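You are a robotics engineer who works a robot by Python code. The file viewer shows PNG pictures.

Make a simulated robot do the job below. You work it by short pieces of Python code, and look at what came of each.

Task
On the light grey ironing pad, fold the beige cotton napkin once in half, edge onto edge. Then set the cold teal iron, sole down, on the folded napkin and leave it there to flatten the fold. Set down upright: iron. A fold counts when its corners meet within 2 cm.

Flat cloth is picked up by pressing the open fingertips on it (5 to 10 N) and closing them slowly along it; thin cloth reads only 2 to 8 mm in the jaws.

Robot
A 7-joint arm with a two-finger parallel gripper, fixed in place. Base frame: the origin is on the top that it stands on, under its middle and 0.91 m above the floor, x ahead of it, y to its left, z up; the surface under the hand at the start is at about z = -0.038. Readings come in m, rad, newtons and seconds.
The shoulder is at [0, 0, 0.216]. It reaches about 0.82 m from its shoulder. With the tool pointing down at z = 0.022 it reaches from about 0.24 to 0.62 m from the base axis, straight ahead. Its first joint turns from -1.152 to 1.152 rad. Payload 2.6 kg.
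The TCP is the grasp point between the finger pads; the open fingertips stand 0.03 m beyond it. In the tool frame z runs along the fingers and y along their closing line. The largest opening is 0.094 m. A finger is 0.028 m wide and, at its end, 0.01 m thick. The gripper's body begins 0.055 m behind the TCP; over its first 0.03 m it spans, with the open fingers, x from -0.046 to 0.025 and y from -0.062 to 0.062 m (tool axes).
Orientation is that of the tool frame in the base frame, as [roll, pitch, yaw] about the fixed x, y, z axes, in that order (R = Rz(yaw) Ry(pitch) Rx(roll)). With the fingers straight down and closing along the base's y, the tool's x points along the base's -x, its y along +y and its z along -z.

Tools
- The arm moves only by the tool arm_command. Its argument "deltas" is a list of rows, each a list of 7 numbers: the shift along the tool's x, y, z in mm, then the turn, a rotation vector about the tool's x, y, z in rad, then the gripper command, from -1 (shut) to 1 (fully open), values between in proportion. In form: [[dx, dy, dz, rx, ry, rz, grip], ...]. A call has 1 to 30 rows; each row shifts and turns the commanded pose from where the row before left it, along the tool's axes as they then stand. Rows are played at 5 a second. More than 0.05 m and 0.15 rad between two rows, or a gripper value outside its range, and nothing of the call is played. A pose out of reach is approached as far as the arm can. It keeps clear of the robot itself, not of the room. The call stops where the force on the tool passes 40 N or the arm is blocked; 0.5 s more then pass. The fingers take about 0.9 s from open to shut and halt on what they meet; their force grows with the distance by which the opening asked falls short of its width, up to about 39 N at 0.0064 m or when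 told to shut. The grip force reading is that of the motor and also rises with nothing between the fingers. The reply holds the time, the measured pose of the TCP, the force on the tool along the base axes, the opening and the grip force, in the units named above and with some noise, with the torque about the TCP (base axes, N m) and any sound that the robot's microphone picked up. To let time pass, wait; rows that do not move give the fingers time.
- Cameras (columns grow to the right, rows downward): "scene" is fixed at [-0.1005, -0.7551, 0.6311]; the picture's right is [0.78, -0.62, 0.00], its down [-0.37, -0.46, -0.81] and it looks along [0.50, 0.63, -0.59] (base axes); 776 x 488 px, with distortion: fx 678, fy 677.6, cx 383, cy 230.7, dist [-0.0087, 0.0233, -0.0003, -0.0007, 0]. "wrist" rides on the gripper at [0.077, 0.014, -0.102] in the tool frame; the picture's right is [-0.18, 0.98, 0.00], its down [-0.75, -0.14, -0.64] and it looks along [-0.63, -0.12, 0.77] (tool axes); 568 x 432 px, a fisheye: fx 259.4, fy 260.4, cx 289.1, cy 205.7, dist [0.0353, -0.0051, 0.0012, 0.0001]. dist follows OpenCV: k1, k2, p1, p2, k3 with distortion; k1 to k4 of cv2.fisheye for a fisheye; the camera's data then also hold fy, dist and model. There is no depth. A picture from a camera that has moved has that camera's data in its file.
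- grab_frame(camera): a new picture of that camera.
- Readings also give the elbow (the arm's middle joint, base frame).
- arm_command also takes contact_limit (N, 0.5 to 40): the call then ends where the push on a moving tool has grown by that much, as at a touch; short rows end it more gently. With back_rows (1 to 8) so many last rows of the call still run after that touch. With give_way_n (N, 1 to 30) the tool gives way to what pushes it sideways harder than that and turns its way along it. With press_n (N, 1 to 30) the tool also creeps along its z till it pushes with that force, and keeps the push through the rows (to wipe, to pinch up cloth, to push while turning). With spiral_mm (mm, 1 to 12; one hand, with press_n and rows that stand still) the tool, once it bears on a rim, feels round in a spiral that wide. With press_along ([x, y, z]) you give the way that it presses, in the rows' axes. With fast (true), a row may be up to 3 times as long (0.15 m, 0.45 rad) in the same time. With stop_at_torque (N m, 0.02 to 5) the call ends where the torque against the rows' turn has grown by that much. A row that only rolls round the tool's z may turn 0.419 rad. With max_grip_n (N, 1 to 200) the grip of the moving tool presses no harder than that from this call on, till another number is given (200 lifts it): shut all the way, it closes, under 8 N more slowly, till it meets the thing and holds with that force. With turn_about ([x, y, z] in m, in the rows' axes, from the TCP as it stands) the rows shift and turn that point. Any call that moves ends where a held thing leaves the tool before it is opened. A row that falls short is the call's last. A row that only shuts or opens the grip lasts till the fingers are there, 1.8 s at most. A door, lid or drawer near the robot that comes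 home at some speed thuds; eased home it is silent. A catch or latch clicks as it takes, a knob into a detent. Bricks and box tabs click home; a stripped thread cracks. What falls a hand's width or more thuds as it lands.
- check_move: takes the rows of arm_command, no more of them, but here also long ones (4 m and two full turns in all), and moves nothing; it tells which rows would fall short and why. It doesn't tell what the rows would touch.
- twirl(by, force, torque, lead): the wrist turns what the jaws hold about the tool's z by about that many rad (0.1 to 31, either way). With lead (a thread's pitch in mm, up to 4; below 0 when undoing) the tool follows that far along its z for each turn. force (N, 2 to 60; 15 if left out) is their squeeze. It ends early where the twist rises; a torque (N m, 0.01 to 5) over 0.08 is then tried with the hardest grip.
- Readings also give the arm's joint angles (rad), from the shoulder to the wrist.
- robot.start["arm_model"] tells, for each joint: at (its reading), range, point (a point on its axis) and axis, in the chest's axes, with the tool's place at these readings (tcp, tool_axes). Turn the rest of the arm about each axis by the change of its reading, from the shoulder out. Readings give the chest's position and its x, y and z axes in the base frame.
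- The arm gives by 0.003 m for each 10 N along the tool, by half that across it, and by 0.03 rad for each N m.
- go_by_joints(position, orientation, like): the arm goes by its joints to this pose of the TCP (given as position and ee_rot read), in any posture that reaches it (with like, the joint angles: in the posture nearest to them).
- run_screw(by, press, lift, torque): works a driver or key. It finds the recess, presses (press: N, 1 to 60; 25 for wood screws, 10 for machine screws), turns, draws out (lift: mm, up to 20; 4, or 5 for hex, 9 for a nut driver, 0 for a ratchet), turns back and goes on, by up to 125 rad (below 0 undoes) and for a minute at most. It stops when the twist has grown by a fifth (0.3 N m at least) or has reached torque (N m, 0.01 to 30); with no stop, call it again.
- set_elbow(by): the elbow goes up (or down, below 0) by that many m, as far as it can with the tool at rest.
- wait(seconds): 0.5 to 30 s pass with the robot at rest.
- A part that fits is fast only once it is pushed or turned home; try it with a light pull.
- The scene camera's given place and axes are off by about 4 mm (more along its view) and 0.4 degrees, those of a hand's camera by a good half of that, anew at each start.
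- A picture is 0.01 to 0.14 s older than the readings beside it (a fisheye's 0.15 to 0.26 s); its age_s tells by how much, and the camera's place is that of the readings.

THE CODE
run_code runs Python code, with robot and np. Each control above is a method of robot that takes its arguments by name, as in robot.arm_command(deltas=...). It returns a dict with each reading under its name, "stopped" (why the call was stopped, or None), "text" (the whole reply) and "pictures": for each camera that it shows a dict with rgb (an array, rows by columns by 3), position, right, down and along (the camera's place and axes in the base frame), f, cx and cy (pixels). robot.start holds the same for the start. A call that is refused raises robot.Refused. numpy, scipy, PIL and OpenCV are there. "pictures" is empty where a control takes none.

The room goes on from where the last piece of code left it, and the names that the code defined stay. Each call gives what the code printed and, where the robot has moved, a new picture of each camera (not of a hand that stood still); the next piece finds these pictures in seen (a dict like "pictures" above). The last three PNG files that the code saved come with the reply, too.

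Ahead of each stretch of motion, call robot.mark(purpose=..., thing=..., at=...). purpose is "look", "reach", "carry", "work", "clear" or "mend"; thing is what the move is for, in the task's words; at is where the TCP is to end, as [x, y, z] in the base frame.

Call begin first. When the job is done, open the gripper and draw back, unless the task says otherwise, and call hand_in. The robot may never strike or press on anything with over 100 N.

Request:
begin()

```text
The code runs in /workdir/runs/start0.
t: 0.0
position: [0.3688, -0.1889, 0.2566]
ee_rot: [-3.141, -0.001, -3.14]
wrist_force: [-0.1, -0.3, -0.2]
moment: [0.0, 0.0, 0.01]
gripper_width: 0.094
gripper_force: 0.1
joint angles: [0.459, 0.264, -0.017, 1.564, -0.457, 1.567, -0.939]
elbow: [0.0977, -0.0473, 0.5087]
chest position: [-0.0001, 0.0006, 0.2155]
chest axes: [[1.0, 0.0, 0.0], [0.0, 1.0, 0.0], [0.0, 0.0, 1.0]]
at 0 s; pictures: scene, wrist
```

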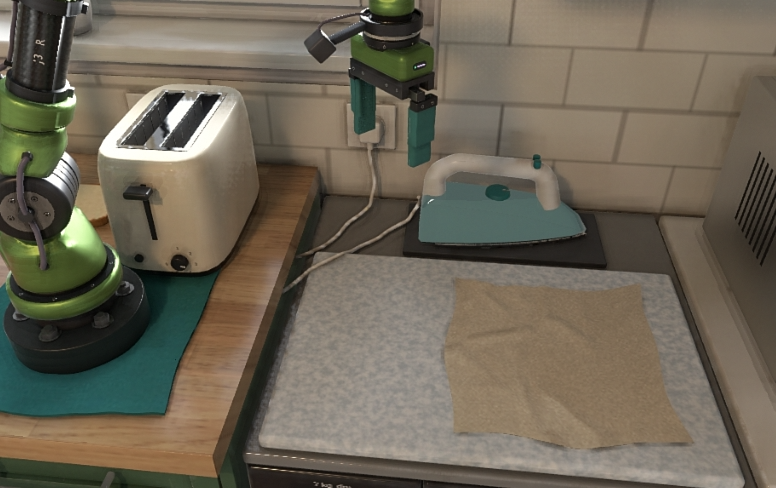

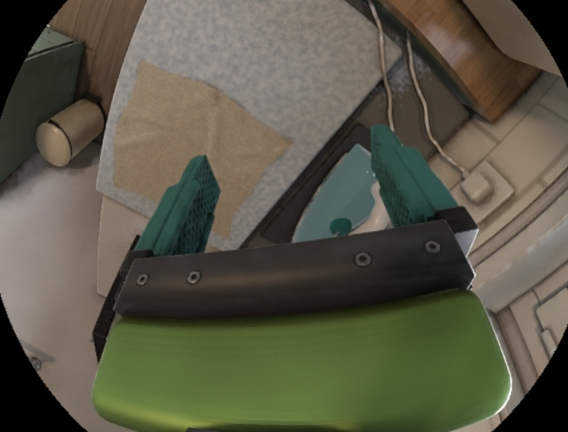

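```python
import cv2, json
from PIL import Image
S=robot.start
for k,v in S.items():
    if k not in('pictures',): print(k, v)
for n,p in S['pictures'].items():
    print(n,{k:v for k,v in p.items() if k!='rgb'})
def up(img,box,s,name):
    x0,y0,x1,y1=box
    Image.fromarray(img[y0:y1,x0:x1]).resize(((x1-x0)*s,(y1-y0)*s),Image.BICUBIC).save(name)
sc=S['pictures']['scene']['rgb']; wr=S['pictures']['wrist']['rgb']
up(sc,(0,0,776,488),2,'a.png'); up(wr,(0,0,568,432),3,'b.png'); up(sc,(380,120,640,290),5,'c.png')
```

```text
stopped None
text t: 0.0
position: [0.3688, -0.1889, 0.2566]
ee_rot: [-3.141, -0.001, -3.14]
wrist_force: [-0.1, -0.3, -0.2]
moment: [0.0, 0.0, 0.01]
gripper_width: 0.094
gripper_force: 0.1
joint angles: [0.459, 0.264, -0.017, 1.564, -0.457, 1.567, -0.939]
elbow: [0.0977, -0.0473, 0.5087]
chest position: [-0.0001, 0.0006, 0.2155]
chest axes: [[1.0, 0.0, 0.0], [0.0, 1.0, 0.0], [0.0, 0.0, 1.0]]
t 0.0
position [0.3688, -0.1889, 0.2566]
ee_rot [-3.141, -0.001, -3.14]
wrist_force [-0.1, -0.3, -0.2]
moment [0.0, 0.0, 0.01]
gripper_width 0.094
gripper_force 0.1
joint angles [0.459, 0.264, -0.017, 1.564, -0.457, 1.567, -0.939]
elbow [0.0977, -0.0473, 0.5087]
chest position [-0.0001, 0.0006, 0.2155]
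chest axes [[1.0, 0.0, 0.0], [0.0, 1.0, 0.0], [0.0, 0.0, 1.0]]
arm_model {'at': [0.45832, 0.2632, -0.01763, 1.56312, -0.45763, 1.56748, -0.93899], 'range': [[-1.11701, 1.11701], [-1.46608, 2.05949], [-2.56563, 2.56563], [0.03491, 2.56563], [-2.86234, 2.86234], [-2.86234, 2.86234], [-3.00197, 3.00197]], 'point': [[0.0, 0.0, -0.116], [0.0, 0.0, 0.0], [0.0217, -0.0107, 0.0898], [0.0962, -0.048, 0.2921], [0.1878, -0.0951, 0.2939], [0.369, -0.1887, 0.2407], [0.369, -0.1887, 0.1757]], 'axis': [[0.0, 0.0, -1.0], [0.4425, 0.8968, 0.0], [0.2333, -0.1151, 0.9656], [0.4576, 0.8891, -0.0046], [0.8598, -0.4438, -0.2527], [0.6988, 0.5115, -0.5001], [0.0001, 0.0, -1.0]], 'slides': [False, False, False, False, False, False, False], 'tcp': [0.369, -0.1887, 0.0407], 'tool_axes': [[-1.0, 0.0, -0.0001], [0.0, 1.0, 0.0], [0.0001, 0.0, -1.0]]}
scene {'position': array([-0.1005, -0.7551,  0.6311]), 'right': array([ 0.7815, -0.6239,  0.    ]), 'down': array([-0.368 , -0.461 , -0.8075]), 'along': array([ 0.5038,  0.631 , -0.5899]), 'f': 678.0, 'cx': 383.0, 'cy': 230.7, 'fy': 677.6, 'dist': array([-0.0087,  0.0233, -0.0003, -0.0007,  0.    ]), 'model': 'radial', 'age_s': 0.114}
wrist {'position': array([ 0.2918, -0.1737,  0.3589]), 'right': array([1.840e-01, 9.829e-01, 9.000e-04]), 'down': array([ 0.7538, -0.1416,  0.6416]), 'along': array([ 0.6308, -0.1174, -0.767 ]), 'f': 259.4, 'cx': 289.1, 'cy': 205.7, 'fy': 260.4, 'dist': array([ 0.0353, -0.0051,  0.0012,  0.0001]), 'model': 'fisheye', 'age_s': 0.172}
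at 0 s; pictures: a.png, b.png, c.png
```

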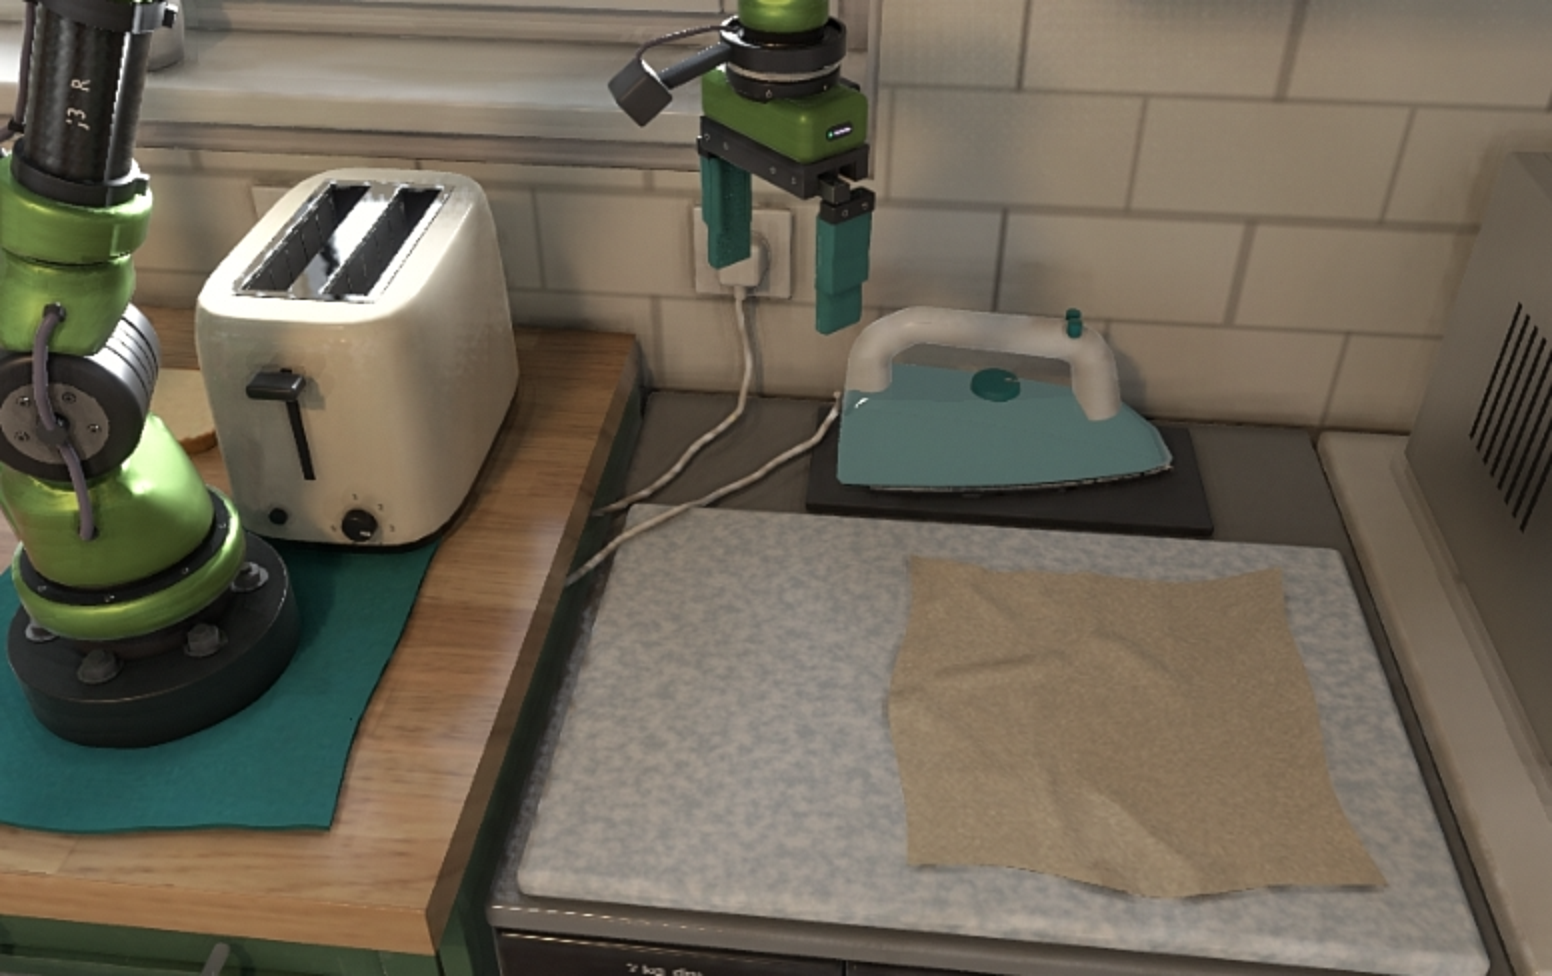

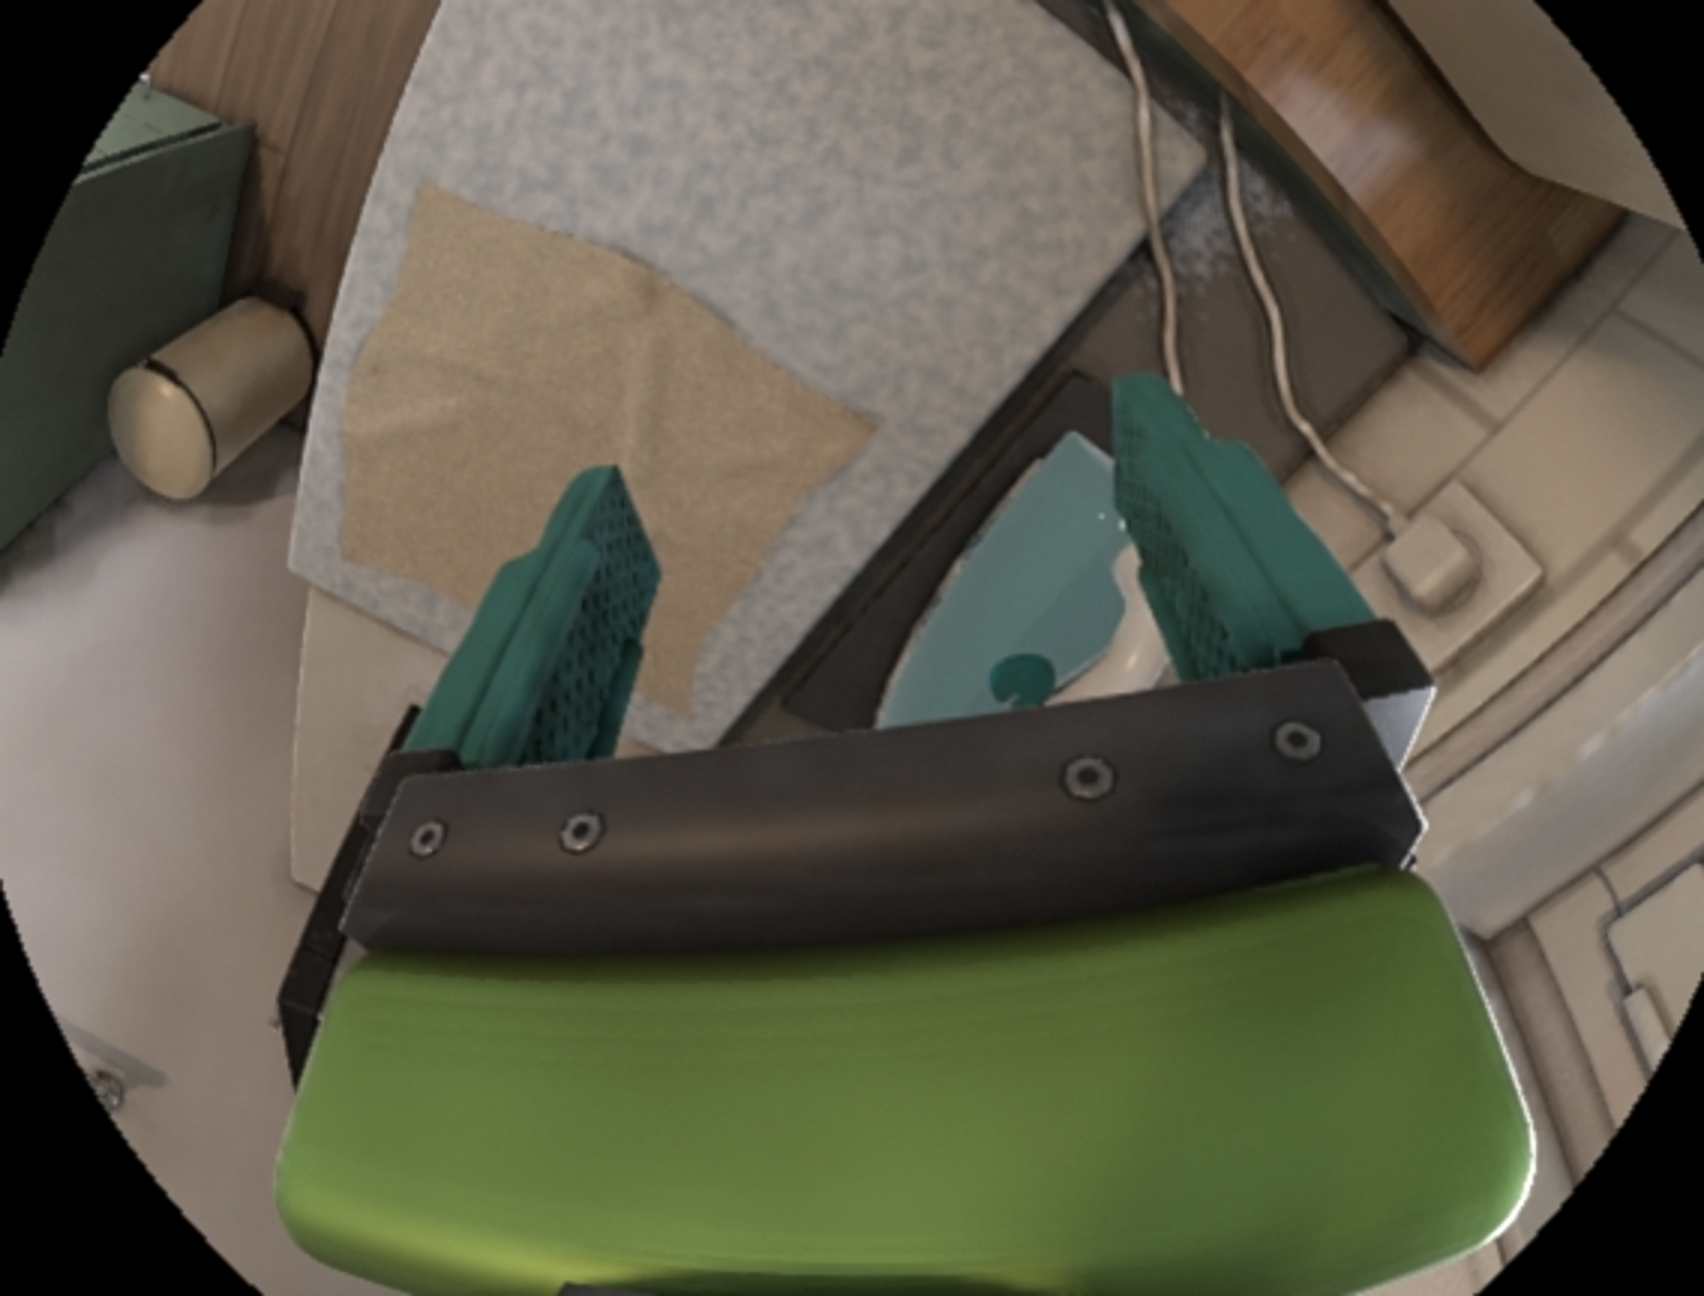

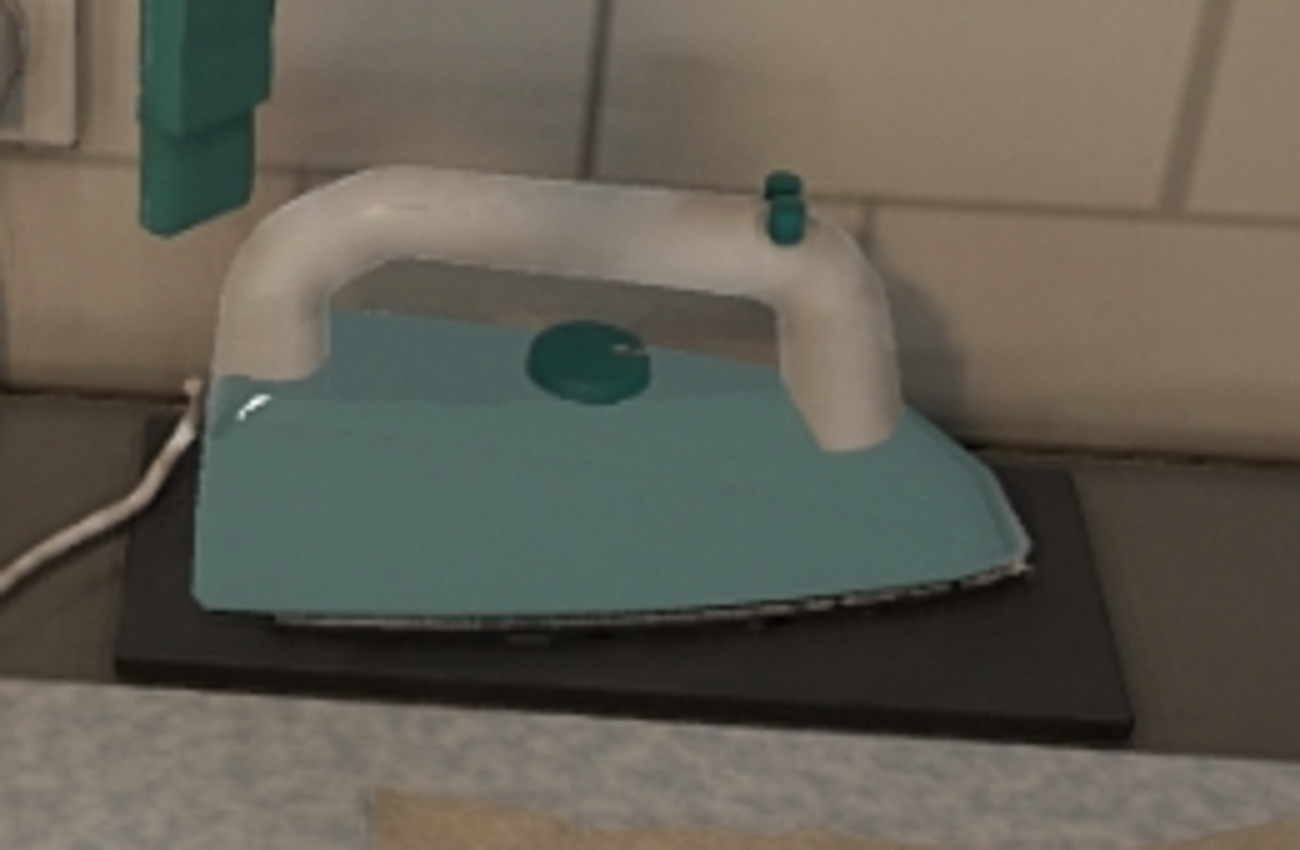

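```python
from scipy.spatial.transform import Rotation as Rot
def Rm(c): return np.array([c['right'],c['down'],c['along']])
def Km(c): return np.array([[c['f'],0,c['cx']],[0,c['fy'],c['cy']],[0,0,1.]])
def ray(c,uv):
    p=np.array(uv,float).reshape(1,1,2)
    if c['model']=='fisheye': n=cv2.fisheye.undistortPoints(p,Km(c),np.array(c['dist'],float))
    else: n=cv2.undistortPoints(p,Km(c),np.array(c['dist'],float))
    d=Rm(c).T@np.array([n[0,0,0],n[0,0,1],1]); return d/np.linalg.norm(d)
def onz(c,uv,z):
    d=ray(c,uv); p=np.array(c['position']); return p+d*(z-p[2])/d[2]
def proj(c,P):
    P=np.atleast_2d(np.array(P,float)); X=(P-c['position'])@Rm(c).T
    if c['model']=='fisheye':
        r=np.hypot(X[:,0],X[:,1]); th=np.arctan2(r,X[:,2]); k=c['dist']
        td=th*(1+k[0]*th**2+k[1]*th**4+k[2]*th**6+k[3]*th**8); s=td/np.maximum(r,1e-9)
        return np.c_[c['f']*X[:,0]*s+c['cx'],c['fy']*X[:,1]*s+c['cy']]
    u,_=cv2.projectPoints(X.reshape(-1,1,3),np.zeros(3),np.zeros(3),Km(c),np.array(c['dist'],float)); return u.reshape(-1,2)
def tri(*obs):
    A=np.zeros((3,3));b=np.zeros(3)
    for c,uv in obs:
        d=ray(c,uv);M=np.eye(3)-np.outer(d,d);A+=M;b+=M@np.array(c['position'])
    P=np.linalg.solve(A,b)
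    e=[np.linalg.norm(np.cross(P-c['position'],ray(c,uv))) for c,uv in obs]
    return P,np.array(e)
np.set_printoptions(precision=4,suppress=True)
c0=S['pictures']['scene'];w0=S['pictures']['wrist']
def px(p,s,o=(0,0)): return ((p[0]+.5)/s-.5+o[0],(p[1]+.5)/s-.5+o[1])
pairs={'A back-left':((909,557),(878,425)),'B back-right':((1280,568),(688,714)),'C front-right':((1385,886),(343,556)),'D front-left':((909,864),(428,184)),'pad bl':((632,506),(1205,152)),'pad fr':((1488,968),(290,566)),'dial':((995,381),(1022,675)),'heel':((840,482),(1073,432))}
for k,(a,b) in pairs.items():
    print(k,tri((c0,px(a,2)),(w0,px(b,3))), onz(c0,px(a,2),-0.03),onz(w0,px(b,3),-0.03))
def topview(c,z,xr=(0.0,0.7),yr=(-0.7,0.1),res=0.0007):
    xs=np.arange(xr[1],xr[0],-res);ys=np.arange(yr[1],yr[0],-res)
    X,Y=np.meshgrid(xs,ys,indexing='ij');P=np.c_[X.ravel(),Y.ravel(),np.full(X.size,z)]
    uv=proj(c,P).astype(np.float32).reshape(X.shape+(2,))
    im=cv2.remap(c['rgb'],uv[...,0],uv[...,1],cv2.INTER_CUBIC)
    for x in np.arange(np.ceil(xr[0]*20)/20,xr[1],0.05):
        r=int(round((xr[1]-x)/res));cv2.line(im,(0,r),(12,r),(255,255,0),1);cv2.putText(im,'%.2f'%x,(14,r+4),0,.4,(255,255,0))
        for y in np.arange(np.ceil(yr[0]*20)/20,yr[1],0.05): cv2.circle(im,(int(round((yr[1]-y)/res)),r),1,(255,255,0),-1)
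    for y in np.arange(np.ceil(yr[0]*20)/20,yr[1],0.05):
        r=int(round((yr[1]-y)/res));cv2.putText(im,'%.2f'%y,(r-15,12),0,.4,(255,255,0))
    return im
Image.fromarray(topview(c0,-0.03)).save('a.png');Image.fromarray(topview(w0,-0.03)).save('b.png')
```

```text
A back-left (array([ 0.4807, -0.203 , -0.0386]), array([0.0009, 0.0009])) [ 0.4722 -0.2101 -0.03  ] [ 0.4775 -0.2027 -0.03  ]
B back-right (array([ 0.6893, -0.3877, -0.0396]), array([0.0014, 0.0014])) [ 0.6801 -0.3926 -0.03  ] [ 0.6778 -0.3819 -0.03  ]
C front-right (array([ 0.4918, -0.5951, -0.0385]), array([0.0001, 0.0001])) [ 0.4842 -0.5971 -0.03  ] [ 0.4875 -0.5861 -0.03  ]
D front-left (array([ 0.2856, -0.4082, -0.0408]), array([0.0001, 0.0001])) [ 0.2794 -0.4138 -0.03  ] [ 0.2858 -0.4019 -0.03  ]
pad bl (array([ 0.3536, -0.0112, -0.0447]), array([0.0005, 0.0005])) [ 0.344  -0.0278 -0.03  ] [ 0.3509 -0.0168 -0.03  ]
pad fr (array([ 0.4913, -0.6594, -0.0438]), array([0.0004, 0.0004])) [ 0.4796 -0.6614 -0.03  ] [ 0.484  -0.6424 -0.03  ]
dial (array([ 0.6255, -0.1424,  0.0301]), array([0.0023, 0.0023])) [ 0.702  -0.0798 -0.03  ] [ 0.6828 -0.1365 -0.03  ]
heel (array([ 0.507 , -0.0923, -0.0446]), array([0.0004, 0.0004])) [ 0.4934 -0.1067 -0.03  ] [ 0.4996 -0.0954 -0.03  ]
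at 0 s; pictures: a.png, b.png
```

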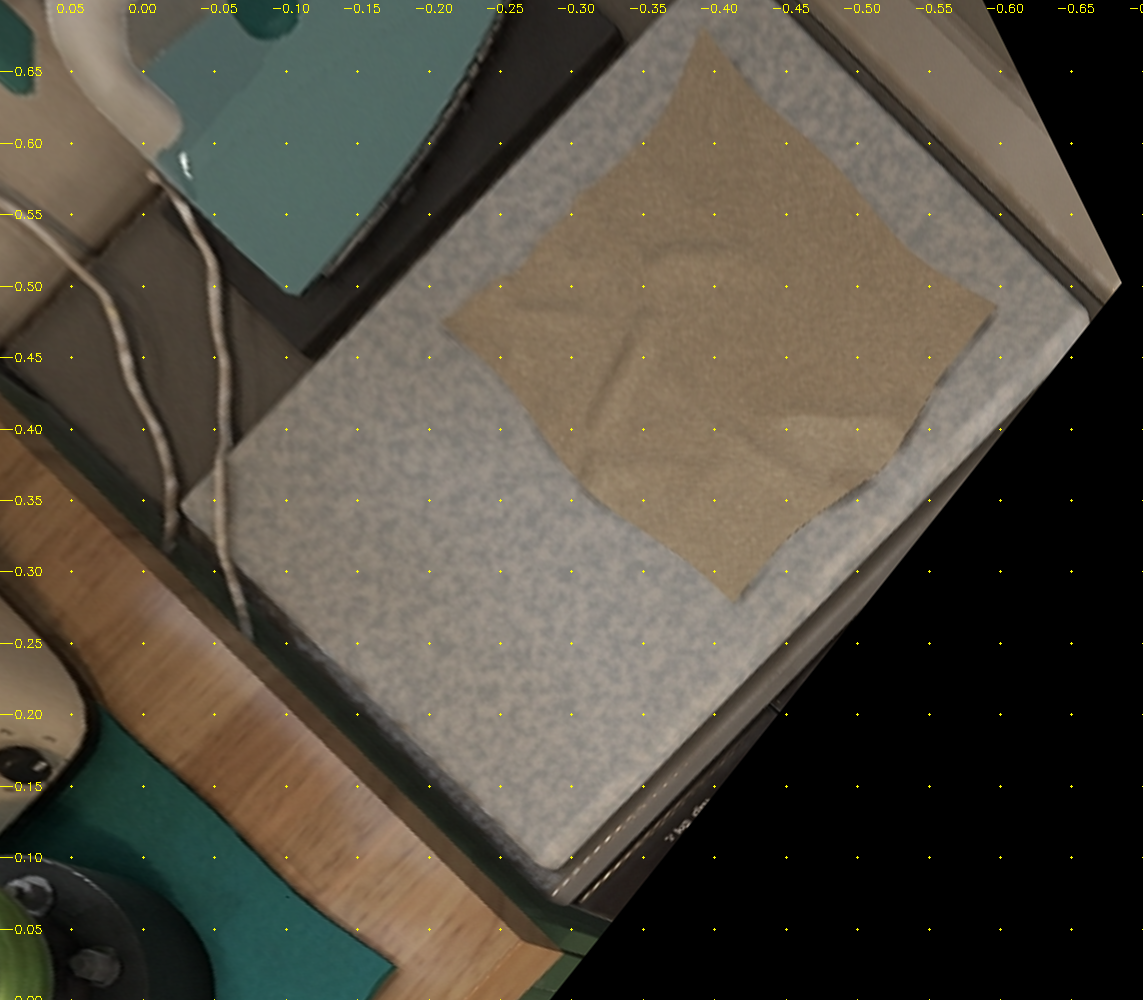

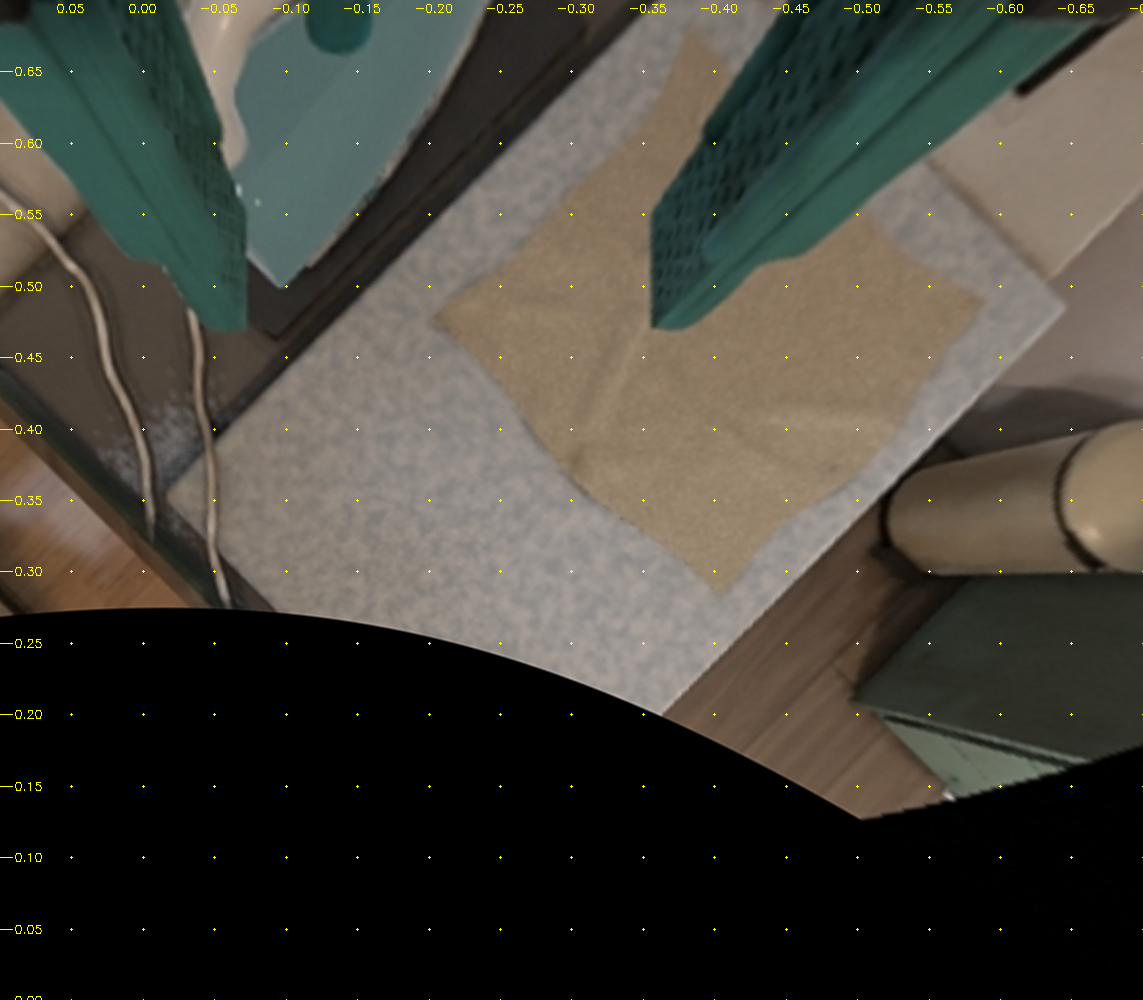

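```python
def avg(cam,n=6):
    fr=[robot.grab_frame(camera=cam)['pictures'][cam] for _ in range(n)]
    c=dict(fr[-1]); c['rgb']=np.mean([f['rgb'].astype(float) for f in fr],0).round().astype(np.uint8); return c
c0=avg('scene',8); w0=avg('wrist',8)
ang=np.radians(-43.1); U=np.array([np.cos(ang),np.sin(ang),0]); V=np.array([-np.sin(ang),np.cos(ang),0]); Z=np.array([0,0,1.])
def W(u,v,z): return u*U+v*V+z*Z
def uvz(P): P=np.array(P); return np.array([P@U,P@V,P[2]])
def top(c,z=-0.038,ur=(0.22,0.86),vr=(-0.2,0.42),res=0.0005,gain=1.3):
    us=np.arange(ur[0],ur[1],res);vs=np.arange(vr[1],vr[0],-res)
    Vv,Uu=np.meshgrid(vs,us,indexing='ij');P=Uu.reshape(-1,1)*U+Vv.reshape(-1,1)*V+z*Z
    uv=proj(c,P).astype(np.float32).reshape(Uu.shape+(2,))
    im=cv2.remap(c['rgb'],uv[...,0],uv[...,1],cv2.INTER_CUBIC); im=np.clip(im*gain,0,255).astype(np.uint8)
    for v in np.arange(np.ceil(vr[0]*20)/20,vr[1],0.05):
        r=int(round((vr[1]-v)/res));cv2.putText(im,'%.2f'%v,(2,r+4),0,.45,(255,255,0))
        for u in np.arange(np.ceil(ur[0]*20)/20,ur[1],0.05): cv2.circle(im,(int(round((u-ur[0])/res)),r),2,(255,0,0),-1)
    for u in np.arange(np.ceil(ur[0]*20)/20,ur[1],0.05):
        cv2.putText(im,'%.2f'%u,(int(round((u-ur[0])/res))-15,12),0,.45,(255,255,0))
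    return im
Image.fromarray(top(c0)).save('a.png');Image.fromarray(top(w0)).save('b.png')
im=c0['rgb'].astype(float); up(np.clip((im-50)*2,0,255).astype(np.uint8),(420,255,720,465),5,'c.png')
```

```text
at 0 s; pictures: a.png, b.png, c.png
```

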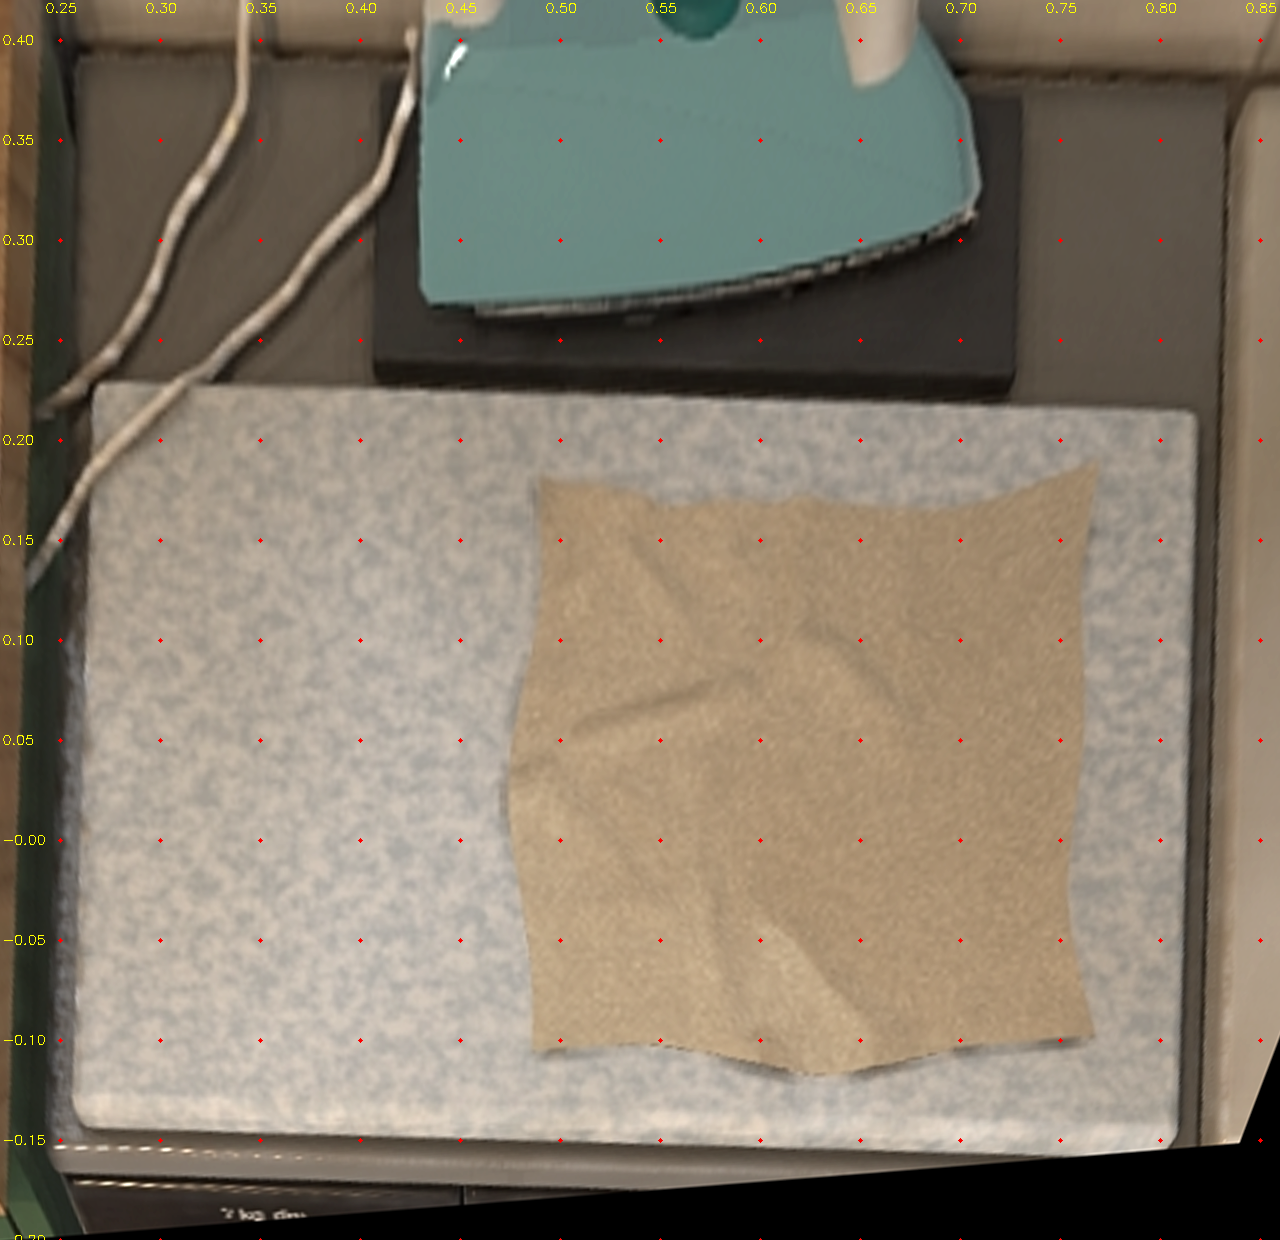

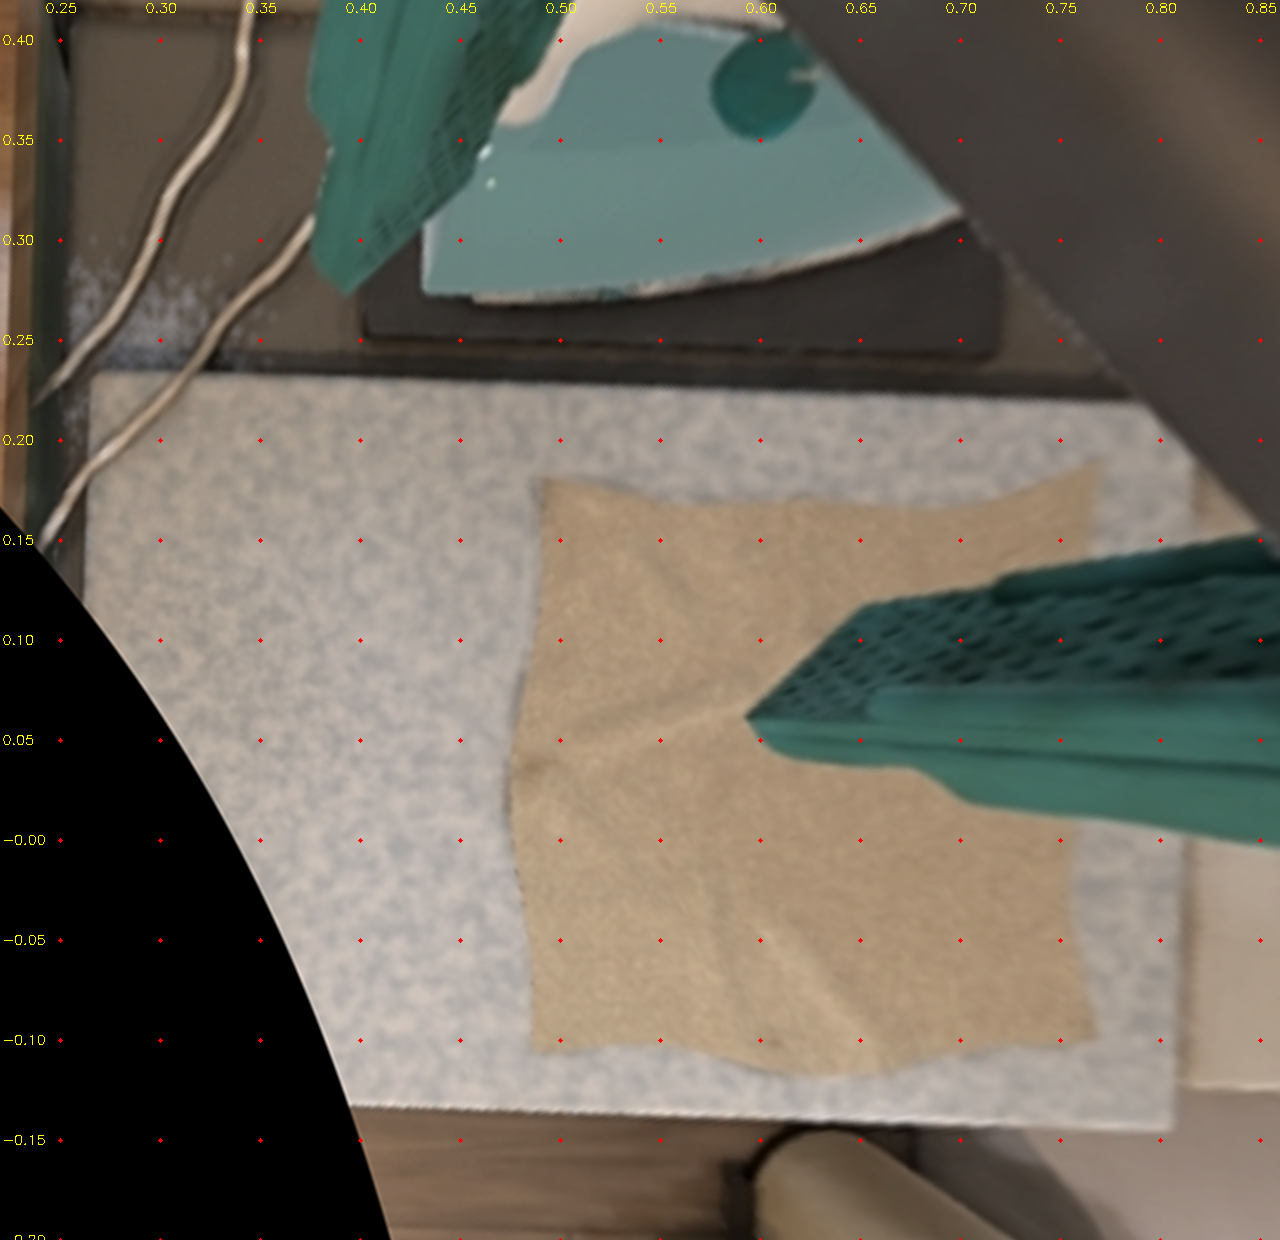

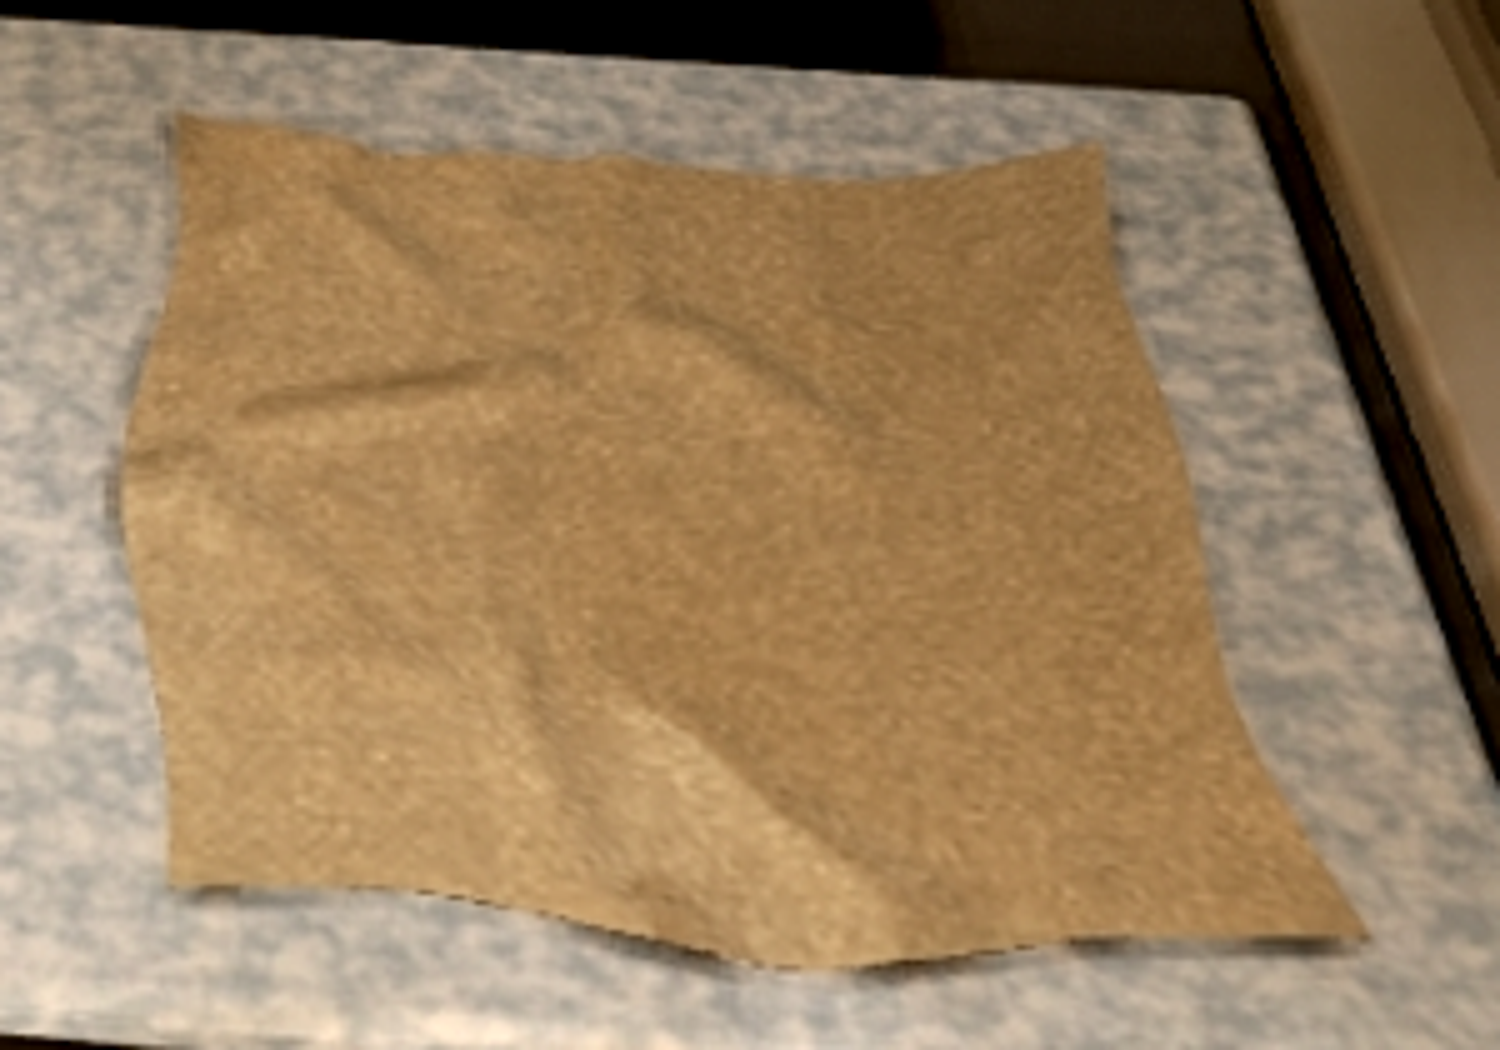

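```python
last=S
def pose(r=None):
    r=r or last
    return np.array(r['position'],float),Rot.from_euler('xyz',r['ee_rot'])
R0=Rot.from_matrix(np.array([[-1,0,0],[0,1,0],[0,0,-1.]]))
def Rdown(yaw_deg): return Rot.from_euler('z',yaw_deg,degrees=True)*R0
def G(w): return float(np.clip(2*w/0.094-1,-1,1))
def rows_from(poses,start=None):
    p,R=start or pose(); out=[]
    for q,Q,g in poses:
        d=R.inv().apply(np.array(q)-p)*1000; rv=(R.inv()*Q).as_rotvec()
        out.append([*map(float,d),*map(float,rv),float(g)]); p,R=np.array(q),Q
    return out
def ease(n):
    t=np.arange(1,n+1)/n; return 0.5-0.5*np.cos(np.pi*t)
def slerp(Ra,Rb,s): return Ra*Rot.from_rotvec((Ra.inv()*Rb).as_rotvec()*s)
def bez(pts,s):
    pts=[np.array(p,float) for p in pts]
    while len(pts)>1: pts=[a+(b-a)*s for a,b in zip(pts,pts[1:])]
    return pts[0]
def show(r):
    print('stopped',r['stopped'],'t',r['t'],'uvz',uvz(r['position']),'rot',r['ee_rot'],'F',r['wrist_force'],'M',r['moment'],'w',r['gripper_width'],'gf',r['gripper_force'],'q',r['joint angles'])
    for l in r['text'].split('\n'):
        if not any(l.startswith(k) for k in('t:','position','ee_rot','wrist_force','moment','gripper_','joint ang','elbow','chest')): print('  >',l)
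def go(rows,**k):
    global last
    last=robot.arm_command(deltas=rows,**k); show(last); return last
RN=Rdown(46.9)
p,R=pose(); tgt=W(0.5115,0.038,0.018)
ps=[(bez([p,W(0.5115,0.038,0.16),tgt],s),slerp(R,RN,min(1,s*1.1)),1+(G(0.045)-1)*min(1,s*1.3)) for s in ease(12)]
rows=rows_from(ps)
print(robot.check_move(deltas=rows)['text'])
for q in [W(0.36,0.038,-0.003),W(0.48,0.038,0.12),W(0.61,0.038,0.02),W(0.62,0.038,0.0),W(0.63,0.038,0.0)]:
    print(uvz(q),robot.check_move(deltas=rows_from([(tgt,RN,0),(q,RN,0)]))['text'])
print(np.abs(np.array(rows)).max(0))
```

```text
every row is in reach
[ 0.36   0.038 -0.003] every row is in reach
[0.48  0.038 0.12 ] every row is in reach
[0.61  0.038 0.02 ] every row is in reach
[0.62  0.038 0.   ] every row is in reach
[0.63  0.038 0.   ] would fall short: row 2 (row 2: the arm is stretched; short by 0.008 m and 0.0 rad; no clear posture reaches the last pose from here; it does with the tool turned by [-0.367, -0.384, 0.0] rad about the base axes)
[ 3.3993 22.6694 31.6416  0.      0.0002  0.1163  0.9769]
at 0 s; pictures: scene, wrist
```

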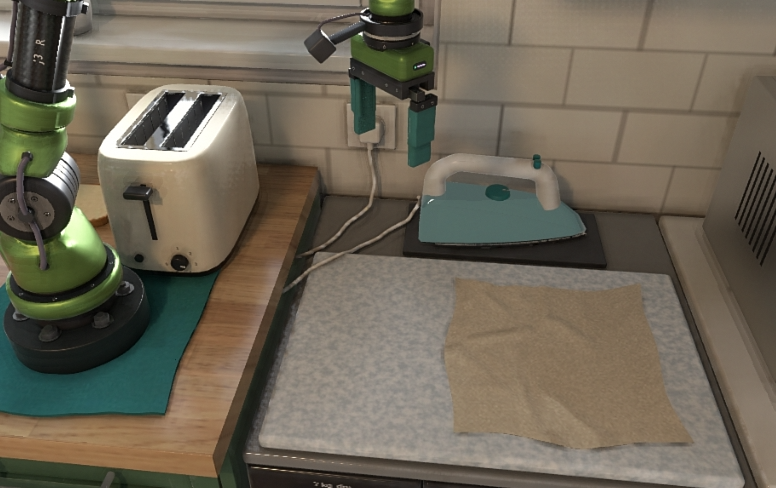

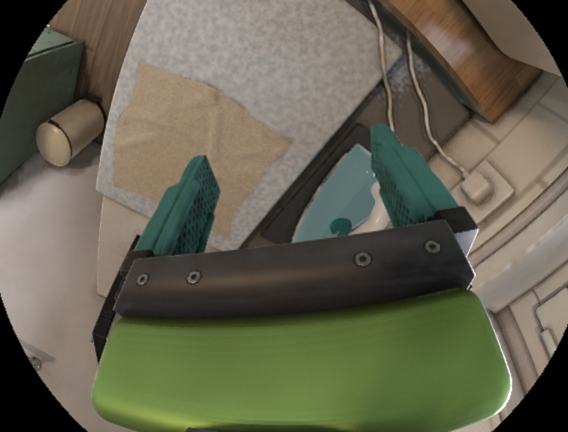

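```python
robot.mark(purpose='reach',thing='beige cotton napkin',at=list(map(float,W(0.5115,0.038,-0.007))))
go(rows)
w1=avg('wrist',4); c1=avg('scene',4)
up(w1['rgb'],(0,0,568,432),3,'a.png')
Image.fromarray(top(w1,ur=(0.36,0.8),vr=(-0.12,0.2),res=0.0004)).save('b.png')
```

```text
stopped None t 3.0 uvz [0.5105 0.0396 0.0174] rot [3.14, 0.001, -2.329] F [-0.1, 0.2, 0.1] M [0.02, -0.01, 0.0] w 0.0451 gf 0.0 q [0.737, 0.876, 0.094, 1.384, -0.368, 1.035, -1.709]
  > joints allow a turn about the tool's z of: [6.283, -1.571]
at 3 s; pictures: scene, wrist, a.png, b.png
```

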